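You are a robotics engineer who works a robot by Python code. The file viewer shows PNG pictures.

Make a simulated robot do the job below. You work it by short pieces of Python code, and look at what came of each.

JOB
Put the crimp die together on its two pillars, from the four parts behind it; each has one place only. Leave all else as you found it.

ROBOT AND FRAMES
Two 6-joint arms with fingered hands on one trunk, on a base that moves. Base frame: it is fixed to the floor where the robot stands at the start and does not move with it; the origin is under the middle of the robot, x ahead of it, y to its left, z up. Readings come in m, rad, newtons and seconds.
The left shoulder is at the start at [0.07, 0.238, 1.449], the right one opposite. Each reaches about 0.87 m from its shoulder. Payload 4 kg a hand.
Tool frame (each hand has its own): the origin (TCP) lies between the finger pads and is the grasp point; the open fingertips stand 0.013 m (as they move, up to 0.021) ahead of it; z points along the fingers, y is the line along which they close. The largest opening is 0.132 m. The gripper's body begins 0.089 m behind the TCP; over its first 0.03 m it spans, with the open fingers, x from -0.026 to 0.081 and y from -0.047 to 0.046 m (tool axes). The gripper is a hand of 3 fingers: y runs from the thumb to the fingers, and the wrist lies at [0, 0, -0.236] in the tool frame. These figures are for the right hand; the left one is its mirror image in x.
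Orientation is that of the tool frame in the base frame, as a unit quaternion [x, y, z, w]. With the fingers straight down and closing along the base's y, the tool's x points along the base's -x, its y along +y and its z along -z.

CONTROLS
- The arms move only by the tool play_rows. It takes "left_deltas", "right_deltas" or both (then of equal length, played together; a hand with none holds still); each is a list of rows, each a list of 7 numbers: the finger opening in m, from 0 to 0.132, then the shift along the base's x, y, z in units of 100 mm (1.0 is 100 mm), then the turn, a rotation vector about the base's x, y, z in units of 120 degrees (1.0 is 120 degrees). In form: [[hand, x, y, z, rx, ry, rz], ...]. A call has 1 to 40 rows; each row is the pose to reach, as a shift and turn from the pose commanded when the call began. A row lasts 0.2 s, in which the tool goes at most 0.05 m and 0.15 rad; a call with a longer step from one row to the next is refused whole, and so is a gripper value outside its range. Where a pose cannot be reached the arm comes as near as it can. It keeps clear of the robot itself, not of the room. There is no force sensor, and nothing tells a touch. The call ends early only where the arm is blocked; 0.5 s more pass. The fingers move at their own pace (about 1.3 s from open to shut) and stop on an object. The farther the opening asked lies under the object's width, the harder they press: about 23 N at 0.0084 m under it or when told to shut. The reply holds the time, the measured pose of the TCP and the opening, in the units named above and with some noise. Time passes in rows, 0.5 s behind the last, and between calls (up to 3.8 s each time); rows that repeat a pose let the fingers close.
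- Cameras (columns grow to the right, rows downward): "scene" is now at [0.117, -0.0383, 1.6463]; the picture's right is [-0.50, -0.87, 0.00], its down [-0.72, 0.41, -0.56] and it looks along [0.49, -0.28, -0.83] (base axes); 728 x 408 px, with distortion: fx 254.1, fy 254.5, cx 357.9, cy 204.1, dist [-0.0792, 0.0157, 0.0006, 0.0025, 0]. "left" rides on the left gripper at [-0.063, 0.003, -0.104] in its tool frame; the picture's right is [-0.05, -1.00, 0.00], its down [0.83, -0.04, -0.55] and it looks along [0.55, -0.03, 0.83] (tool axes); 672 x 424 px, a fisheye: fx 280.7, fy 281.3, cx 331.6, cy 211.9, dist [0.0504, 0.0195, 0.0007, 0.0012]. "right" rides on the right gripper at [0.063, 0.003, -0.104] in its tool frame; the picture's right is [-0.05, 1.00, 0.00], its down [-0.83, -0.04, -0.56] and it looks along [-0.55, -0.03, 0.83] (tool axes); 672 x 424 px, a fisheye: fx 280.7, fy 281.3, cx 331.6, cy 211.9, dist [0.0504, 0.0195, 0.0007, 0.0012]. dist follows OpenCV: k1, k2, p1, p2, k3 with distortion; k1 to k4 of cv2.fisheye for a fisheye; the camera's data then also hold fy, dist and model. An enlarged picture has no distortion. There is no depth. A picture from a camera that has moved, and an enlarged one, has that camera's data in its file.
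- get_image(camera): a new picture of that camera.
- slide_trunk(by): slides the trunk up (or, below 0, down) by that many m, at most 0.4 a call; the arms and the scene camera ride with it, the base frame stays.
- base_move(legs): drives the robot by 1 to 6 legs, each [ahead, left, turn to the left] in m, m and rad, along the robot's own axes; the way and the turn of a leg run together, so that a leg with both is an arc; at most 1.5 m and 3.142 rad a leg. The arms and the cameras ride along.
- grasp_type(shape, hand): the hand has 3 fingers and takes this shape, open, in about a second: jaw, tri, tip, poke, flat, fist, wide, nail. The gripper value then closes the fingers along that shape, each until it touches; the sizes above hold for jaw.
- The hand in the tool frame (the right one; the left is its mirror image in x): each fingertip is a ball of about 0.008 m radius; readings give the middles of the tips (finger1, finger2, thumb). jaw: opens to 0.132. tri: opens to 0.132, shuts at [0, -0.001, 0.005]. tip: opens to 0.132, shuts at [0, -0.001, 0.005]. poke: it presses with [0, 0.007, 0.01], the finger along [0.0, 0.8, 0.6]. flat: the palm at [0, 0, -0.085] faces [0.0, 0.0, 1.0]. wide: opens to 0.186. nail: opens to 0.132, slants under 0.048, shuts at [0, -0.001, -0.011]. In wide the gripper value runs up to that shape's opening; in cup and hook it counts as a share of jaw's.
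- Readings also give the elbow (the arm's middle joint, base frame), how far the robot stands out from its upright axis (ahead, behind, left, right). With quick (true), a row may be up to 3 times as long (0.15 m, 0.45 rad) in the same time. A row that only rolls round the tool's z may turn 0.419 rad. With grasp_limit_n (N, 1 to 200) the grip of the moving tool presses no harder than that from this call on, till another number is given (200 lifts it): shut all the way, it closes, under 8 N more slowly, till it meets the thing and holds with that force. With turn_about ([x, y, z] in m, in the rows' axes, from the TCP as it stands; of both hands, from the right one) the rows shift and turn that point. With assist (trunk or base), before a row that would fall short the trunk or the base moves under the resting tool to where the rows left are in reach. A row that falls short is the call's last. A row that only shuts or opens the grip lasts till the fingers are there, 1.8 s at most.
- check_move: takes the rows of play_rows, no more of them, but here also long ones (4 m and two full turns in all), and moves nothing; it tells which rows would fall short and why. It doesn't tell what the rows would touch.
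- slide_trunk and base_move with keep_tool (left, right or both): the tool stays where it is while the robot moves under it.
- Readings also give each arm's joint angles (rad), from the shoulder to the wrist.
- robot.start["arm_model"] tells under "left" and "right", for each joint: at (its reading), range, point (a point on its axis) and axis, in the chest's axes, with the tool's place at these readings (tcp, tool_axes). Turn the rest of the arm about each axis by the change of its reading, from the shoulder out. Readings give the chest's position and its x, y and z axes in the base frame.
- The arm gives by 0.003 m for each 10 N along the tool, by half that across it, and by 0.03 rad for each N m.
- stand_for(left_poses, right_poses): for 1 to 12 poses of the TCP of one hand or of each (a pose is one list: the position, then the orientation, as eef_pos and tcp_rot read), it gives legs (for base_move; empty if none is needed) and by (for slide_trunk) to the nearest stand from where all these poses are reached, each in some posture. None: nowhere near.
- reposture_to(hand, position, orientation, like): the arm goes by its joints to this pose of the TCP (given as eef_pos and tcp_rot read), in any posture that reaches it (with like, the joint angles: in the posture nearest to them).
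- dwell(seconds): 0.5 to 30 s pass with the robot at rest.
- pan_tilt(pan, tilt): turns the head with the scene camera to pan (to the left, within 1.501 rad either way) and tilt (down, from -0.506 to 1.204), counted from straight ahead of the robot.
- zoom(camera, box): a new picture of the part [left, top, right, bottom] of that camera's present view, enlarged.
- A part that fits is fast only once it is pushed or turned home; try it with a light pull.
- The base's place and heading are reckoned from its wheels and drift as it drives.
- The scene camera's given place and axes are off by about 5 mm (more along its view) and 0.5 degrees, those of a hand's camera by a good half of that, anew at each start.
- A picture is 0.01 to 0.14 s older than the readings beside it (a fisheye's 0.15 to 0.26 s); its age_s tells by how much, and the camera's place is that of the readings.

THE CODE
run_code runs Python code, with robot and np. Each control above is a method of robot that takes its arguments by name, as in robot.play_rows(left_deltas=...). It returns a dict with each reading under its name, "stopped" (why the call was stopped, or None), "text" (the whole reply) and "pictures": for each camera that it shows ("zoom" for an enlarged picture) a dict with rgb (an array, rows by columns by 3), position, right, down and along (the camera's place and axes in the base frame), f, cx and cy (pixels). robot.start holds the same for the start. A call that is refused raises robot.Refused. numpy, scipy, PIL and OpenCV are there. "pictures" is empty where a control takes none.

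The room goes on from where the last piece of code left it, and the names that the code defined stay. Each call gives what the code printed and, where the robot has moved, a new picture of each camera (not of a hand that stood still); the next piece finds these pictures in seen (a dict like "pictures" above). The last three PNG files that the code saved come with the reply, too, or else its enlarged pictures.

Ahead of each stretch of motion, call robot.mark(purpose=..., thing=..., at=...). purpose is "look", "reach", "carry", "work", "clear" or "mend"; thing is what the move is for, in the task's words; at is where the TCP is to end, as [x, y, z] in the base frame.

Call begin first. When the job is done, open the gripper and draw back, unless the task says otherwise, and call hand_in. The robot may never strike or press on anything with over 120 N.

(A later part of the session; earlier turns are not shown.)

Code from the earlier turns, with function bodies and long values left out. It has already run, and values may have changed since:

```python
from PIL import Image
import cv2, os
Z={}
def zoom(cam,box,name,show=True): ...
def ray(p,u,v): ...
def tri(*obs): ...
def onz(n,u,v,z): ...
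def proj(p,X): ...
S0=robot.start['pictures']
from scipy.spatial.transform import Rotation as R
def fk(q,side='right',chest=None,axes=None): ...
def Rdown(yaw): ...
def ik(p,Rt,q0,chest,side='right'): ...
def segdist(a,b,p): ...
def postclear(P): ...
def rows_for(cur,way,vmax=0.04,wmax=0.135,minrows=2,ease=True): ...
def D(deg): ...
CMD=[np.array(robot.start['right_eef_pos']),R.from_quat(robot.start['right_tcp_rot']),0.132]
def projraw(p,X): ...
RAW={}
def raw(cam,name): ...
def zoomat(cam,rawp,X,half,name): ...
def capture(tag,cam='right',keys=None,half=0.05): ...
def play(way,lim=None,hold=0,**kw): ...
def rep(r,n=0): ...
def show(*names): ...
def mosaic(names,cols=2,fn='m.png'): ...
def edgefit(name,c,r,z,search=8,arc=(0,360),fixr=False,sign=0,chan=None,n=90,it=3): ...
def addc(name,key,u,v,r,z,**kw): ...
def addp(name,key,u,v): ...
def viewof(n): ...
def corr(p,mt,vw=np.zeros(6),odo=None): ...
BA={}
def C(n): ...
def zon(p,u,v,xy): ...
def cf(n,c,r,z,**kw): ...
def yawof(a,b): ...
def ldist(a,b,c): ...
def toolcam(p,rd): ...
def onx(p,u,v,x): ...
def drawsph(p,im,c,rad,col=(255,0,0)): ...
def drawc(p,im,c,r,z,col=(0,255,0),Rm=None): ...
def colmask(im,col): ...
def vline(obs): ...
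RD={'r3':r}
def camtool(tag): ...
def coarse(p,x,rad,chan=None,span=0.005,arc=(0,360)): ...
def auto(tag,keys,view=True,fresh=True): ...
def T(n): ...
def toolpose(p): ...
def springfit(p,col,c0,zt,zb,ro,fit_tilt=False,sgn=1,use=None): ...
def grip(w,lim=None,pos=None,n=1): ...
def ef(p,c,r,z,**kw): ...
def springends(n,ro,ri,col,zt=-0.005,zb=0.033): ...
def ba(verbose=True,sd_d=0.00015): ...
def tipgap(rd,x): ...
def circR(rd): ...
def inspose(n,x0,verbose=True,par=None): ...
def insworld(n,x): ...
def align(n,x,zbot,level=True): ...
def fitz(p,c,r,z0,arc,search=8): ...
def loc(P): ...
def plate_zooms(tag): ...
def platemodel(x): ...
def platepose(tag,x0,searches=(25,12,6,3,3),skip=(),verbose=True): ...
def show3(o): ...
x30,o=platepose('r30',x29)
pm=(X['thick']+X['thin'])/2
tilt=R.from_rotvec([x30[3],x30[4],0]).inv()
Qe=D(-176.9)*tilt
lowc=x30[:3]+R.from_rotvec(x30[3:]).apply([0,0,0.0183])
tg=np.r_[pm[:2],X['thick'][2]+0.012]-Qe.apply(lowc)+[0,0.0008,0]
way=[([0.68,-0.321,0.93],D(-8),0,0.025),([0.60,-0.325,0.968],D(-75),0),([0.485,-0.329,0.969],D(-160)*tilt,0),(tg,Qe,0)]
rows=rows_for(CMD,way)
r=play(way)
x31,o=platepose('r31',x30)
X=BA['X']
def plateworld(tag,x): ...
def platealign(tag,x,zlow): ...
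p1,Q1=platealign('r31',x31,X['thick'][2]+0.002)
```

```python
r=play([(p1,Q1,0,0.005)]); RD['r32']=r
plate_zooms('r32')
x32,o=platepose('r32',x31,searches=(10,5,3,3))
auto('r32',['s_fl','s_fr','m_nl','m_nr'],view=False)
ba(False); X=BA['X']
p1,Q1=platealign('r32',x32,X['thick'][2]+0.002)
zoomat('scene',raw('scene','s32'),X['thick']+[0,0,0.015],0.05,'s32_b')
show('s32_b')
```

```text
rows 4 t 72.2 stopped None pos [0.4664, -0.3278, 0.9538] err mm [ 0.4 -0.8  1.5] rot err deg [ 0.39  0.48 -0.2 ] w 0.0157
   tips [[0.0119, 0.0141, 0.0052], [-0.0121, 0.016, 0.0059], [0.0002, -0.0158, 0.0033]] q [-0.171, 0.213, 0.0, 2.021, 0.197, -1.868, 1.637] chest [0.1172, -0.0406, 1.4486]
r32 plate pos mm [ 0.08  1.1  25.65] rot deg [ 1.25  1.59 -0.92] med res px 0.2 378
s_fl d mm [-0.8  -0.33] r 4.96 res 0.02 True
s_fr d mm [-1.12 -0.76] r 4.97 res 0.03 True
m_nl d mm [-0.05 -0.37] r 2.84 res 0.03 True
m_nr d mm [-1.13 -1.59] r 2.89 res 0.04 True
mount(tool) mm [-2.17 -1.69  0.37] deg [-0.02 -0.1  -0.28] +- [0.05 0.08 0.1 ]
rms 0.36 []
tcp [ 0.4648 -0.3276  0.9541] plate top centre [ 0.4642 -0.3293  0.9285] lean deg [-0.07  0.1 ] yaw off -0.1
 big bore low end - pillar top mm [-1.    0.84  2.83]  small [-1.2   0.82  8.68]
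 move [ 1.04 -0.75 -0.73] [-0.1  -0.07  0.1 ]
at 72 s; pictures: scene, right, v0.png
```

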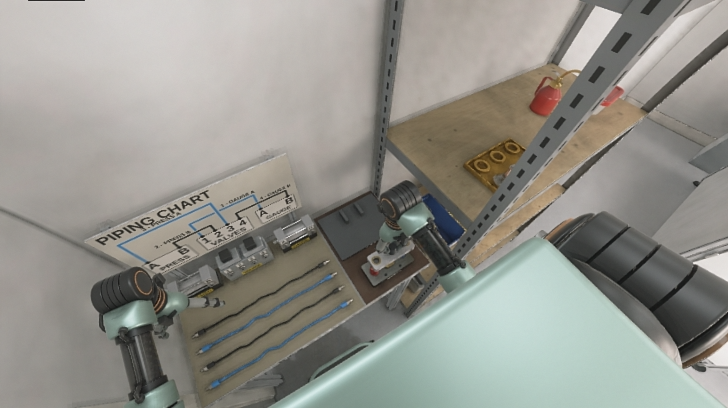

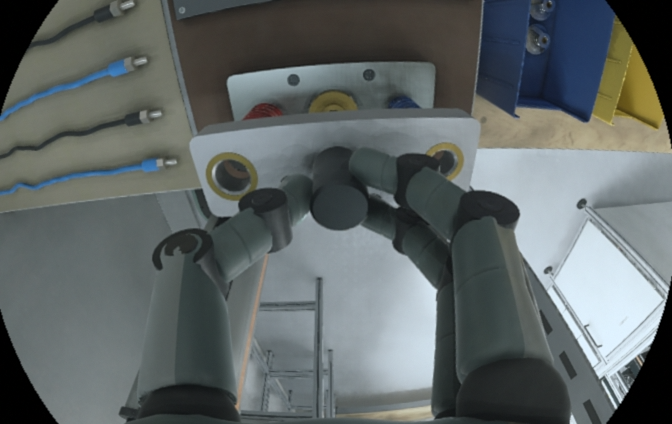

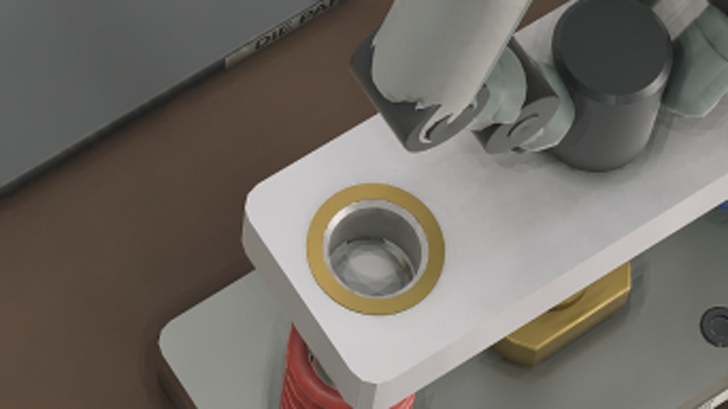

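```python
r=play([(p1,Q1,0,0.0015),(p1+[0,0,-0.016],Q1,0,0.003)]); RD['r33']=r
plate_zooms('r33')
x33,o=platepose('r33',x32,searches=(20,10,5,3,3))
auto('r33',['s_fl','s_fr'],view=False)
ba(False); X=BA['X']
p1,Q1=platealign('r33',x33,0.88)
zoomat('scene',raw('scene','s33'),X['thick']+[0,-0.03,0.0],0.10,'s33_b')
show3(o); show('s33_b')
```

```text
rows 8 t 74.1 stopped None pos [0.4686, -0.3288, 0.9363] err mm [ 1.6 -1.   0.7] rot err deg [ 0.38  0.21 -0.19] w 0.0157
   tips [[0.0119, 0.0141, 0.0052], [-0.0121, 0.016, 0.0059], [0.0002, -0.0158, 0.0033]] q [-0.176, 0.194, 0.0, 1.97, 0.171, -1.81, 1.618] chest [0.1171, -0.0407, 1.4486]
r33 plate pos mm [-0.34  1.06 25.53] rot deg [ 1.35  0.55 -1.25] med res px 0.23 379
s_fl d mm [0.77 0.72] r 4.91 res 0.04 True
s_fr d mm [0.69 0.99] r 4.92 res 0.03 True
mount(tool) mm [-2.23 -1.62  0.49] deg [-0.02 -0.1  -0.27] +- [0.05 0.08 0.1 ]
rms 0.36 []
tcp [ 0.4669 -0.3281  0.9367] plate top centre [ 0.466  -0.3298  0.9112] lean deg [-0.78  0.  ] yaw off 0.05
 big bore low end - pillar top mm [  0.32   0.21 -14.39]  small [ 0.42  0.2  -8.41]
 move [ -0.96  -0.2  -12.9 ] [-0.   -0.78 -0.05]
at 74 s; pictures: scene, right, p3.png, v0.png
```

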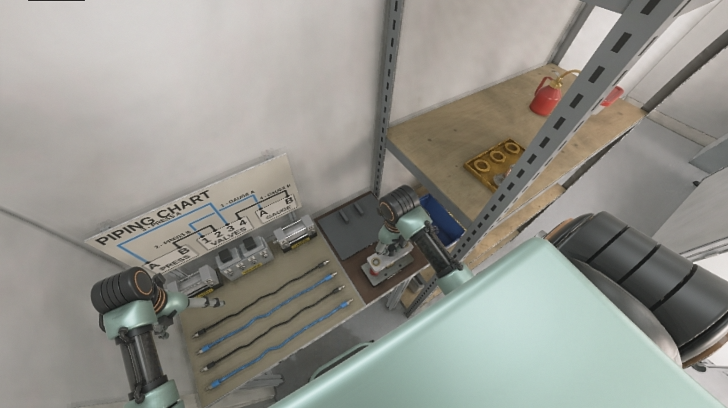

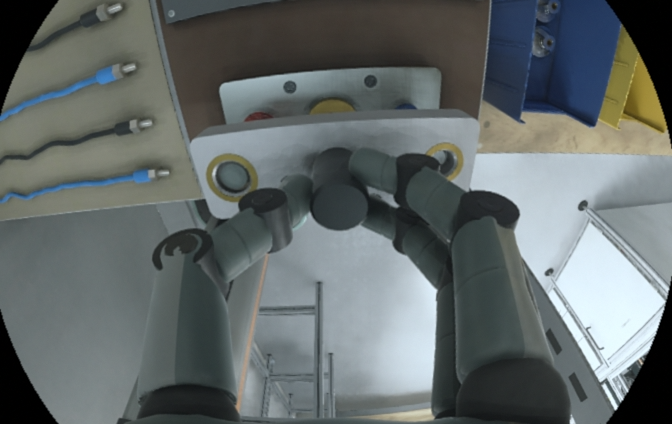

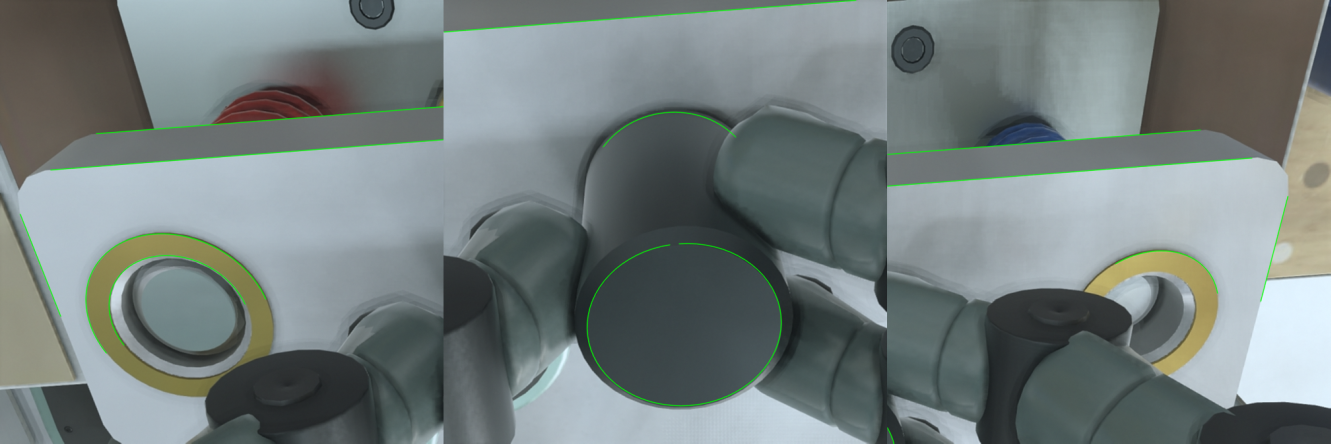

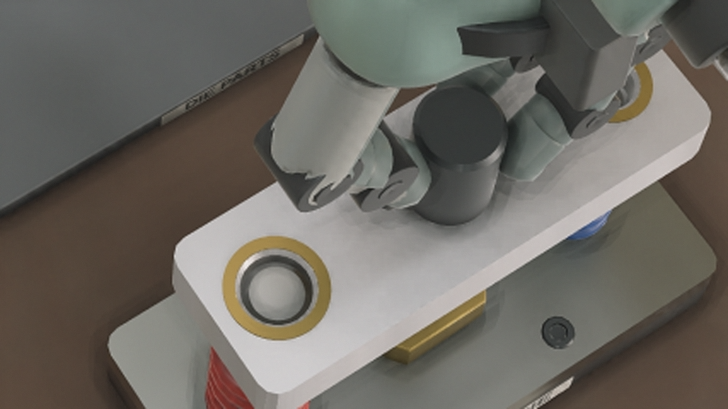

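```python
p1=CMD[0]+[-0.0011,-0.0002,0]
r=play([(p1+[0,0,-0.004],CMD[1],0,0.004),(p1+[0,0,-0.020],CMD[1],0,0.006),(p1+[0,0,-0.026],CMD[1],0,0.003)]); RD['r34']=r
plate_zooms('r34')
x34,o=platepose('r34',x33,searches=(20,10,5,3,3),skip=('bigi',))
auto('r34',['s_fl','s_fr','thick'],view=False)
ba(False); X=BA['X']
plateworld('r34',x34)
zoomat('scene',raw('scene','s34'),X['thick']+[0,-0.04,-0.03],0.11,'s34_b')
show3(o); show('s34_b')
```

```text
rows 7 t 75.8 stopped None pos [0.4661, -0.3295, 0.9143] err mm [ 0.2 -1.5  4.7] rot err deg [ 0.39 -0.14 -0.18] w 0.0158
   tips [[0.0125, 0.0138, 0.004], [-0.0119, 0.0161, 0.0047], [0.0002, -0.0158, 0.0033]] q [-0.188, 0.187, 0.0, 1.909, 0.162, -1.735, 1.604] chest [0.1163, -0.0395, 1.4491]
r34 plate pos mm [ 0.03  1.02 25.25] rot deg [ 1.37  1.49 -1.17] med res px 0.22 345
s_fl d mm [1.45 1.71] r 4.96 res 0.03 True
s_fr d mm [1.48 1.45] r 4.97 res 0.04 True
thick d mm [1.03 1.9 ] r 7.53 res 0.01 True
mount(tool) mm [-2.36 -1.52  0.65] deg [-0.02 -0.11 -0.24] +- [0.05 0.07 0.1 ]
rms 0.35 []
tcp [ 0.466  -0.3282  0.9142] plate top centre [ 0.4656 -0.3298  0.889 ] lean deg [0.37 0.04] yaw off 0.03
 big bore low end - pillar top mm [  0.21   0.03 -36.52]  small [  0.27   0.02 -30.5 ]
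at 76 s; pictures: scene, right, p3.png, v0.png
```

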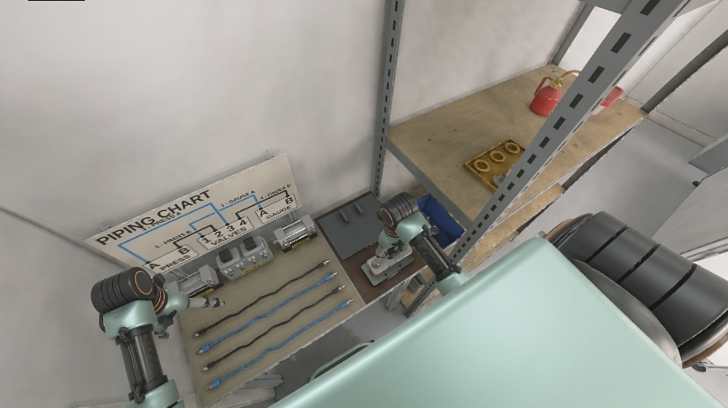

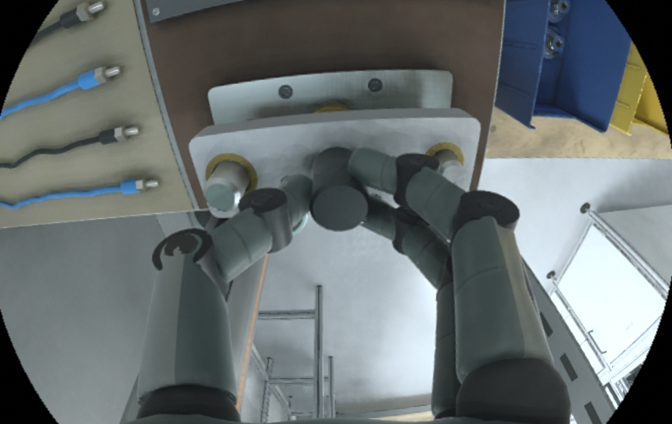

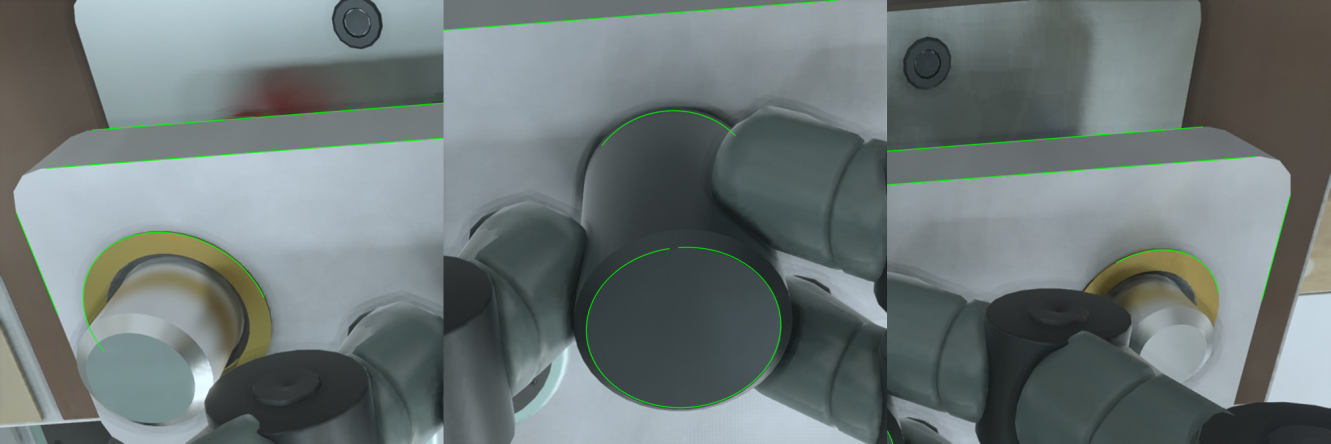

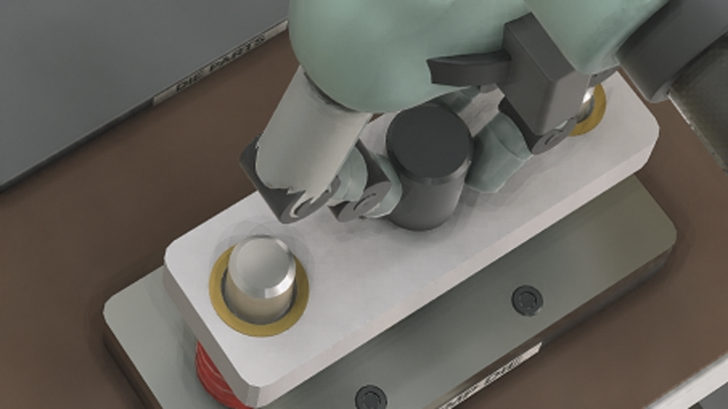

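```python
print('red wire end',tri((C('r2_red'),411,255),(C('r1_red'),458,262)))
print('red wire end top',tri((C('r2_red'),411,255),(C('r_parts'),557,259),(C('r1_red'),458,262)))
print('blue wire end',tri((C('r2_blue'),1102-672,466),(C('r10_blue'),277,446),(C('r11_blue'),274,445)))
print('mat',X['m_nl'][2],X['m_nr'][2],'base',X['fl_l'][2])
mosaic([cv2.resize(Z['r0_red']['rgb'],(672,672)),cv2.resize(Z['r0_blue']['rgb'],(672,672))])
p=C('r0_red'); 
c=tri((C('r2_red'),352,329),(C('r1_red'),381,321),(C('r_parts'),544,229))[0]; im=Z['r0_red']['rgb'].copy()
drawc(p,im,c,0.0126,X['m_nl'][2]-0.0003+0.0457); 
c=tri((C('r2_blue'),1051-672,417),(C('r_parts'),91,313))[0]; im2=Z['r0_blue']['rgb'].copy(); drawc(C('r0_blue'),im2,c,0.0101,X['m_nl'][2]-0.0003+0.0457)
mosaic([im,im2])
```

```text
red wire end (array([ 0.612 , -0.2533,  0.8547]), [0.00038555751619655416, 0.0003855575161965901])
red wire end top (array([ 0.612 , -0.2532,  0.8543]), [0.0003162675491693312, 0.00022662452178917906, 0.0004888912677021753])
blue wire end (array([ 0.6405, -0.4147,  0.8548]), [8.988258681251055e-05, 5.813053553968873e-05, 0.0001367597017063113])
mat 0.8113495734085456 0.8112907092956699 base 0.8250517766633647
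at 76 s; pictures: m.png
```

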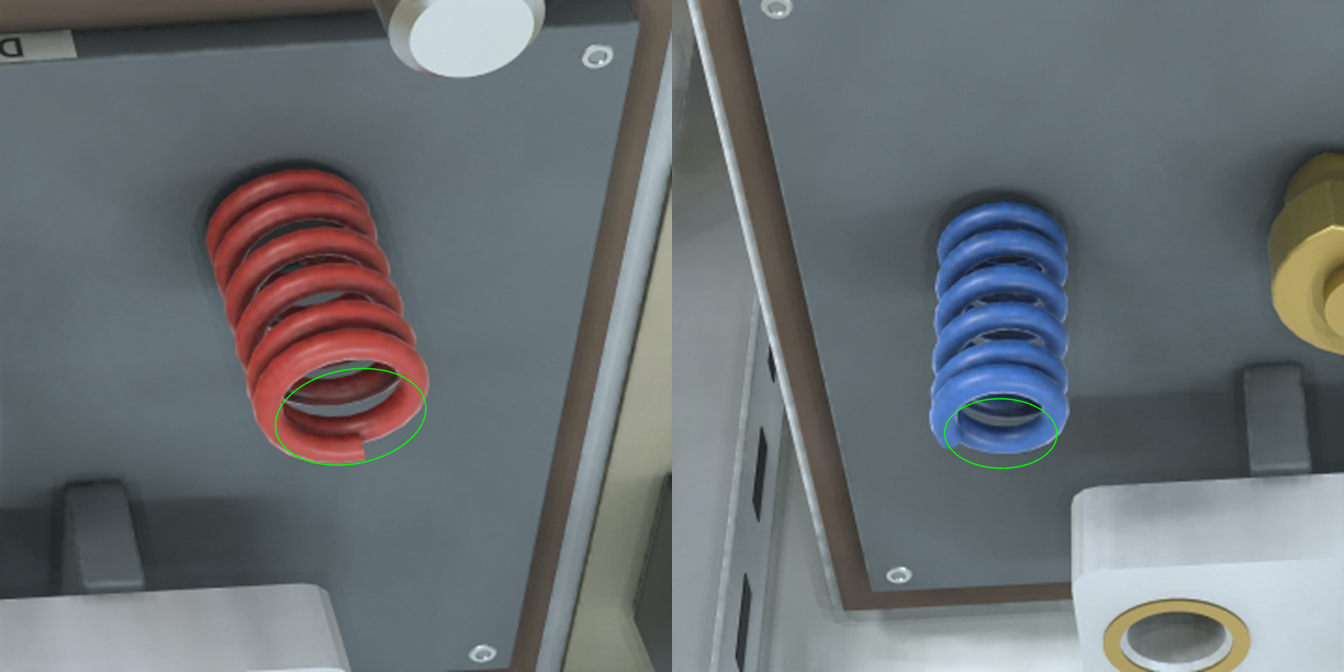

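```python
robot.mark(purpose='clear',thing='top plate',at=[0.56,-0.31,1.015])
rows=[[0.0,0,0,0.025,0,0,0]]+[[0.036,0,0,0.03,0,0,0]]*2
r=robot.play_rows(right_deltas=rows); CMD[0]=CMD[0]+[0,0,0.003]; CMD[2]=0.036; rep(r,3)
assert r['right_grip_width']>0.03
c0=CMD[0].copy()
way=[([c0[0],c0[1],0.955],CMD[1],0.036,0.02),([c0[0]+0.02,c0[1]+0.004,0.985],CMD[1],0.07,0.03),([0.56,-0.31,1.015],D(-178),0.132,0.035)]
print(robot.check_move(right_deltas=rows_for(CMD,way))['text'])
r=play(way); RD['r35']=r
raw('right','r35'); raw('scene','s35')
zoomat('right',RAW['r35'],[0.4655,-0.33,0.865],0.10,'r35_die'); zoomat('scene',RAW['s35'],[0.4655,-0.33,0.865],0.13,'s35_die')
show('r35_die','s35_die')
```

```text
rows 3 t 77.2 stopped None pos [0.4659, -0.3278, 0.9135] err mm [-0.   0.2  0.9] rot err deg [ 0.38  0.09 -0.3 ] w 0.0369
   tips [[0.0112, 0.0258, 0.0058], [-0.0125, 0.0258, 0.0044], [-0.0002, -0.0276, 0.0041]] q [-0.19, 0.187, 0.0, 1.911, 0.161, -1.737, 1.606] chest [0.1166, -0.04, 1.4489]
right hand would fall short: row 6, 7 (row 6: joint 5 at its end (1 is at the shoulder); short by 0.022 m and 0.0 rad; no clear posture reaches the last pose from here; it does with the base 0.071 m ahead and 0.071 to the left; it does with the tool turned by [0.262, 0.017, 0.0] rad about the base axes; with assist the robot looks for a place from which the rows are in reach)
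right fingertips at the last pose, as now bent (base frame): [[0.573, -0.336, 1.01], [0.549, -0.337, 1.011], [0.559, -0.283, 1.012]]
rows 7 t 78.9 stopped None pos [0.5348, -0.3166, 1.0027] err mm [-25.2  -6.6 -12.3] rot err deg [-0.24  0.68 -0.28] w 0.1011
   tips [[0.0117, 0.0632, 0.0055], [-0.0126, 0.0605, 0.0062], [0.0001, -0.0631, 0.005]] q [0.077, 0.159, 0.0, 1.934, 0.171, -2.014, 1.6] chest [0.116, -0.0402, 1.4482]
at 79 s; pictures: scene, right, v0.png, v1.png
```

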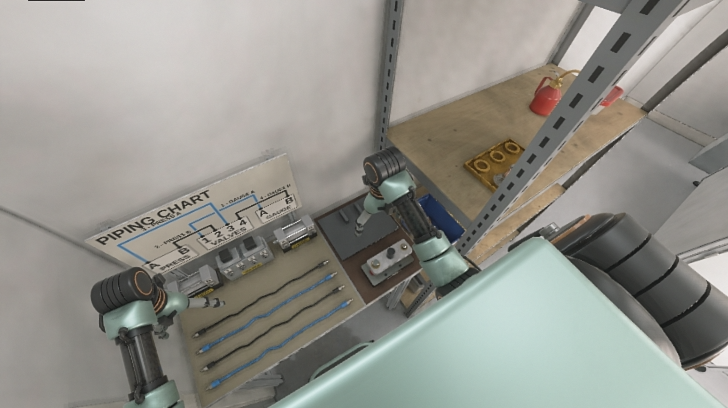

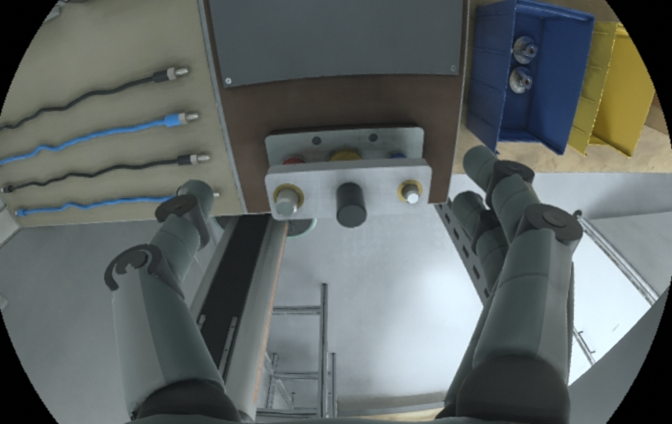

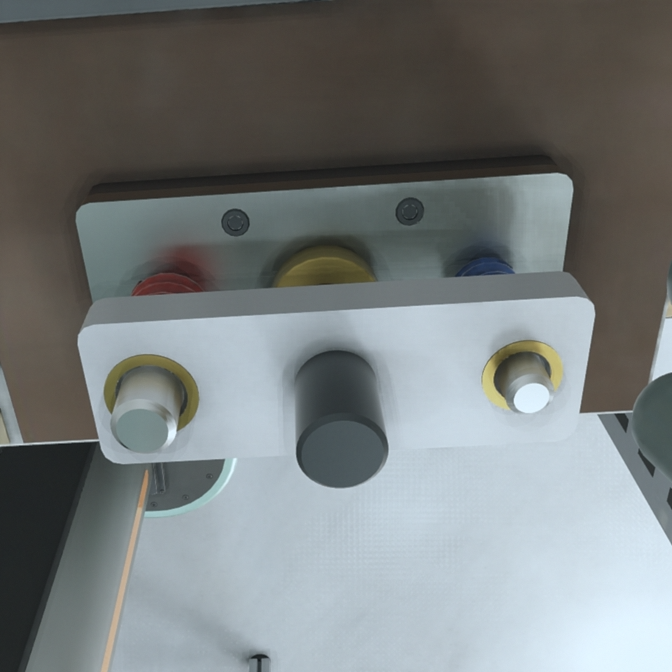

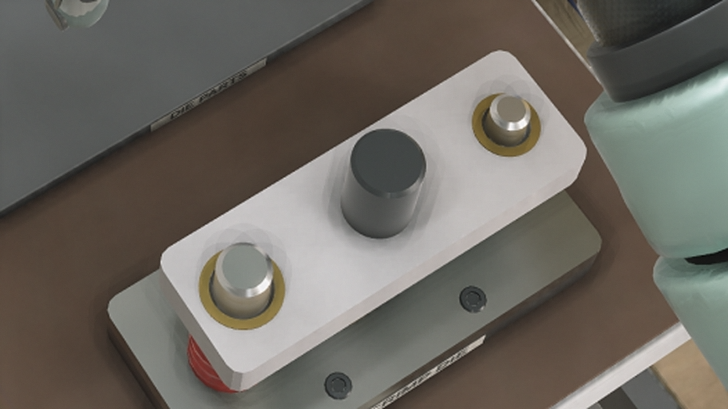

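```python
auto('r35',['s_fl','s_fr','thick','thin','m_nl','m_nr'],view=False)
ba(False); X=BA['X']
for k,pil,rad in(('big','thick',0.0145),('small','thin',0.012)):
    zoomat('right',RAW['r35'],np.r_[X[pil][:2],0.889],0.025,'r35_'+k); p=C('r35_'+k)
    c,rr,e=ef(p,X[pil],rad,0.889,arc=(-100,100),chan=[1,0,-1],sign=-1,search=12,fixr=True)
    u,v=proj(p,c)[0]; print(k,'bushing top z',zon(p,u,v,X[pil])[2].round(4))
a=robot.zoom(camera='scene',box=[150,150,480,340])['pictures']['zoom']['rgb']
Image.fromarray(a).save('v0.png'); Image.fromarray(cv2.resize(S0['scene']['rgb'][120:330,140:500],None,fx=2,fy=2,interpolation=cv2.INTER_CUBIC)).save('v1.png')
```

```text
s_fl d mm [0.3  0.91] r 4.96 res 0.03 True
s_fr d mm [0.27 0.89] r 4.98 res 0.04 True
thick d mm [0.4  1.03] r 7.48 res 0.00 True
thin d mm [0.3  0.91] r 5.01 res 0.00 True
m_nl d mm [0.38 1.03] r 2.62 res 0.02 True
m_nr d mm [0.26 0.88] r 2.90 res 0.05 True
mount(tool) mm [-2.4  -1.45  0.61] deg [-0.02 -0.12 -0.24] +- [0.05 0.07 0.1 ]
rms 0.35 []
   [ 463.38 -274.13  889.  ] r 14.50 res 0.04
big bushing top z 0.8883
   [ 468.2  -385.83  889.  ] r 12.00 res 0.05
small bushing top z 0.8887
at 79 s; pictures: v0.png, v1.png
```

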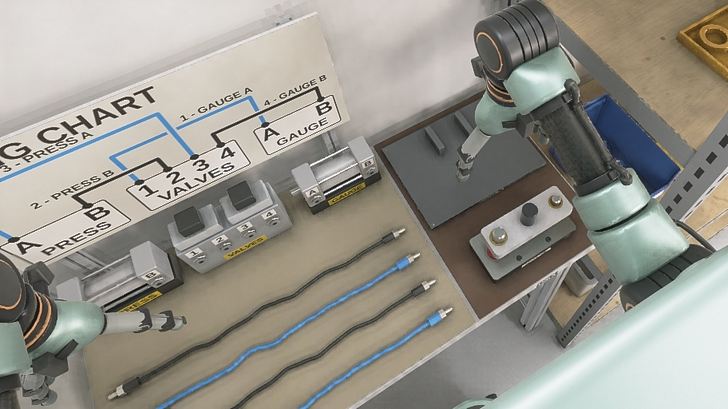

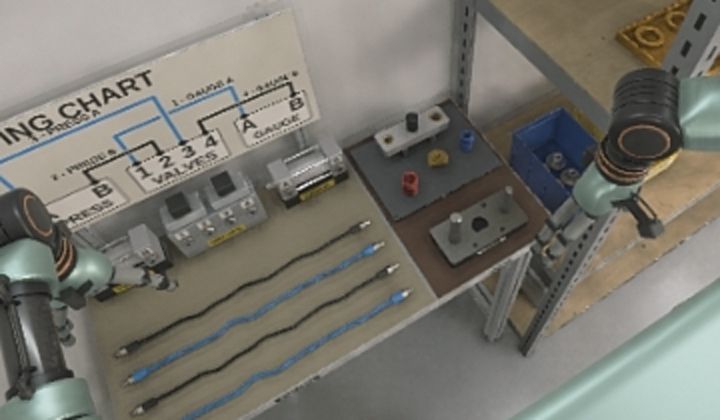

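Request:
hand_in()

```text
Handed in.
```

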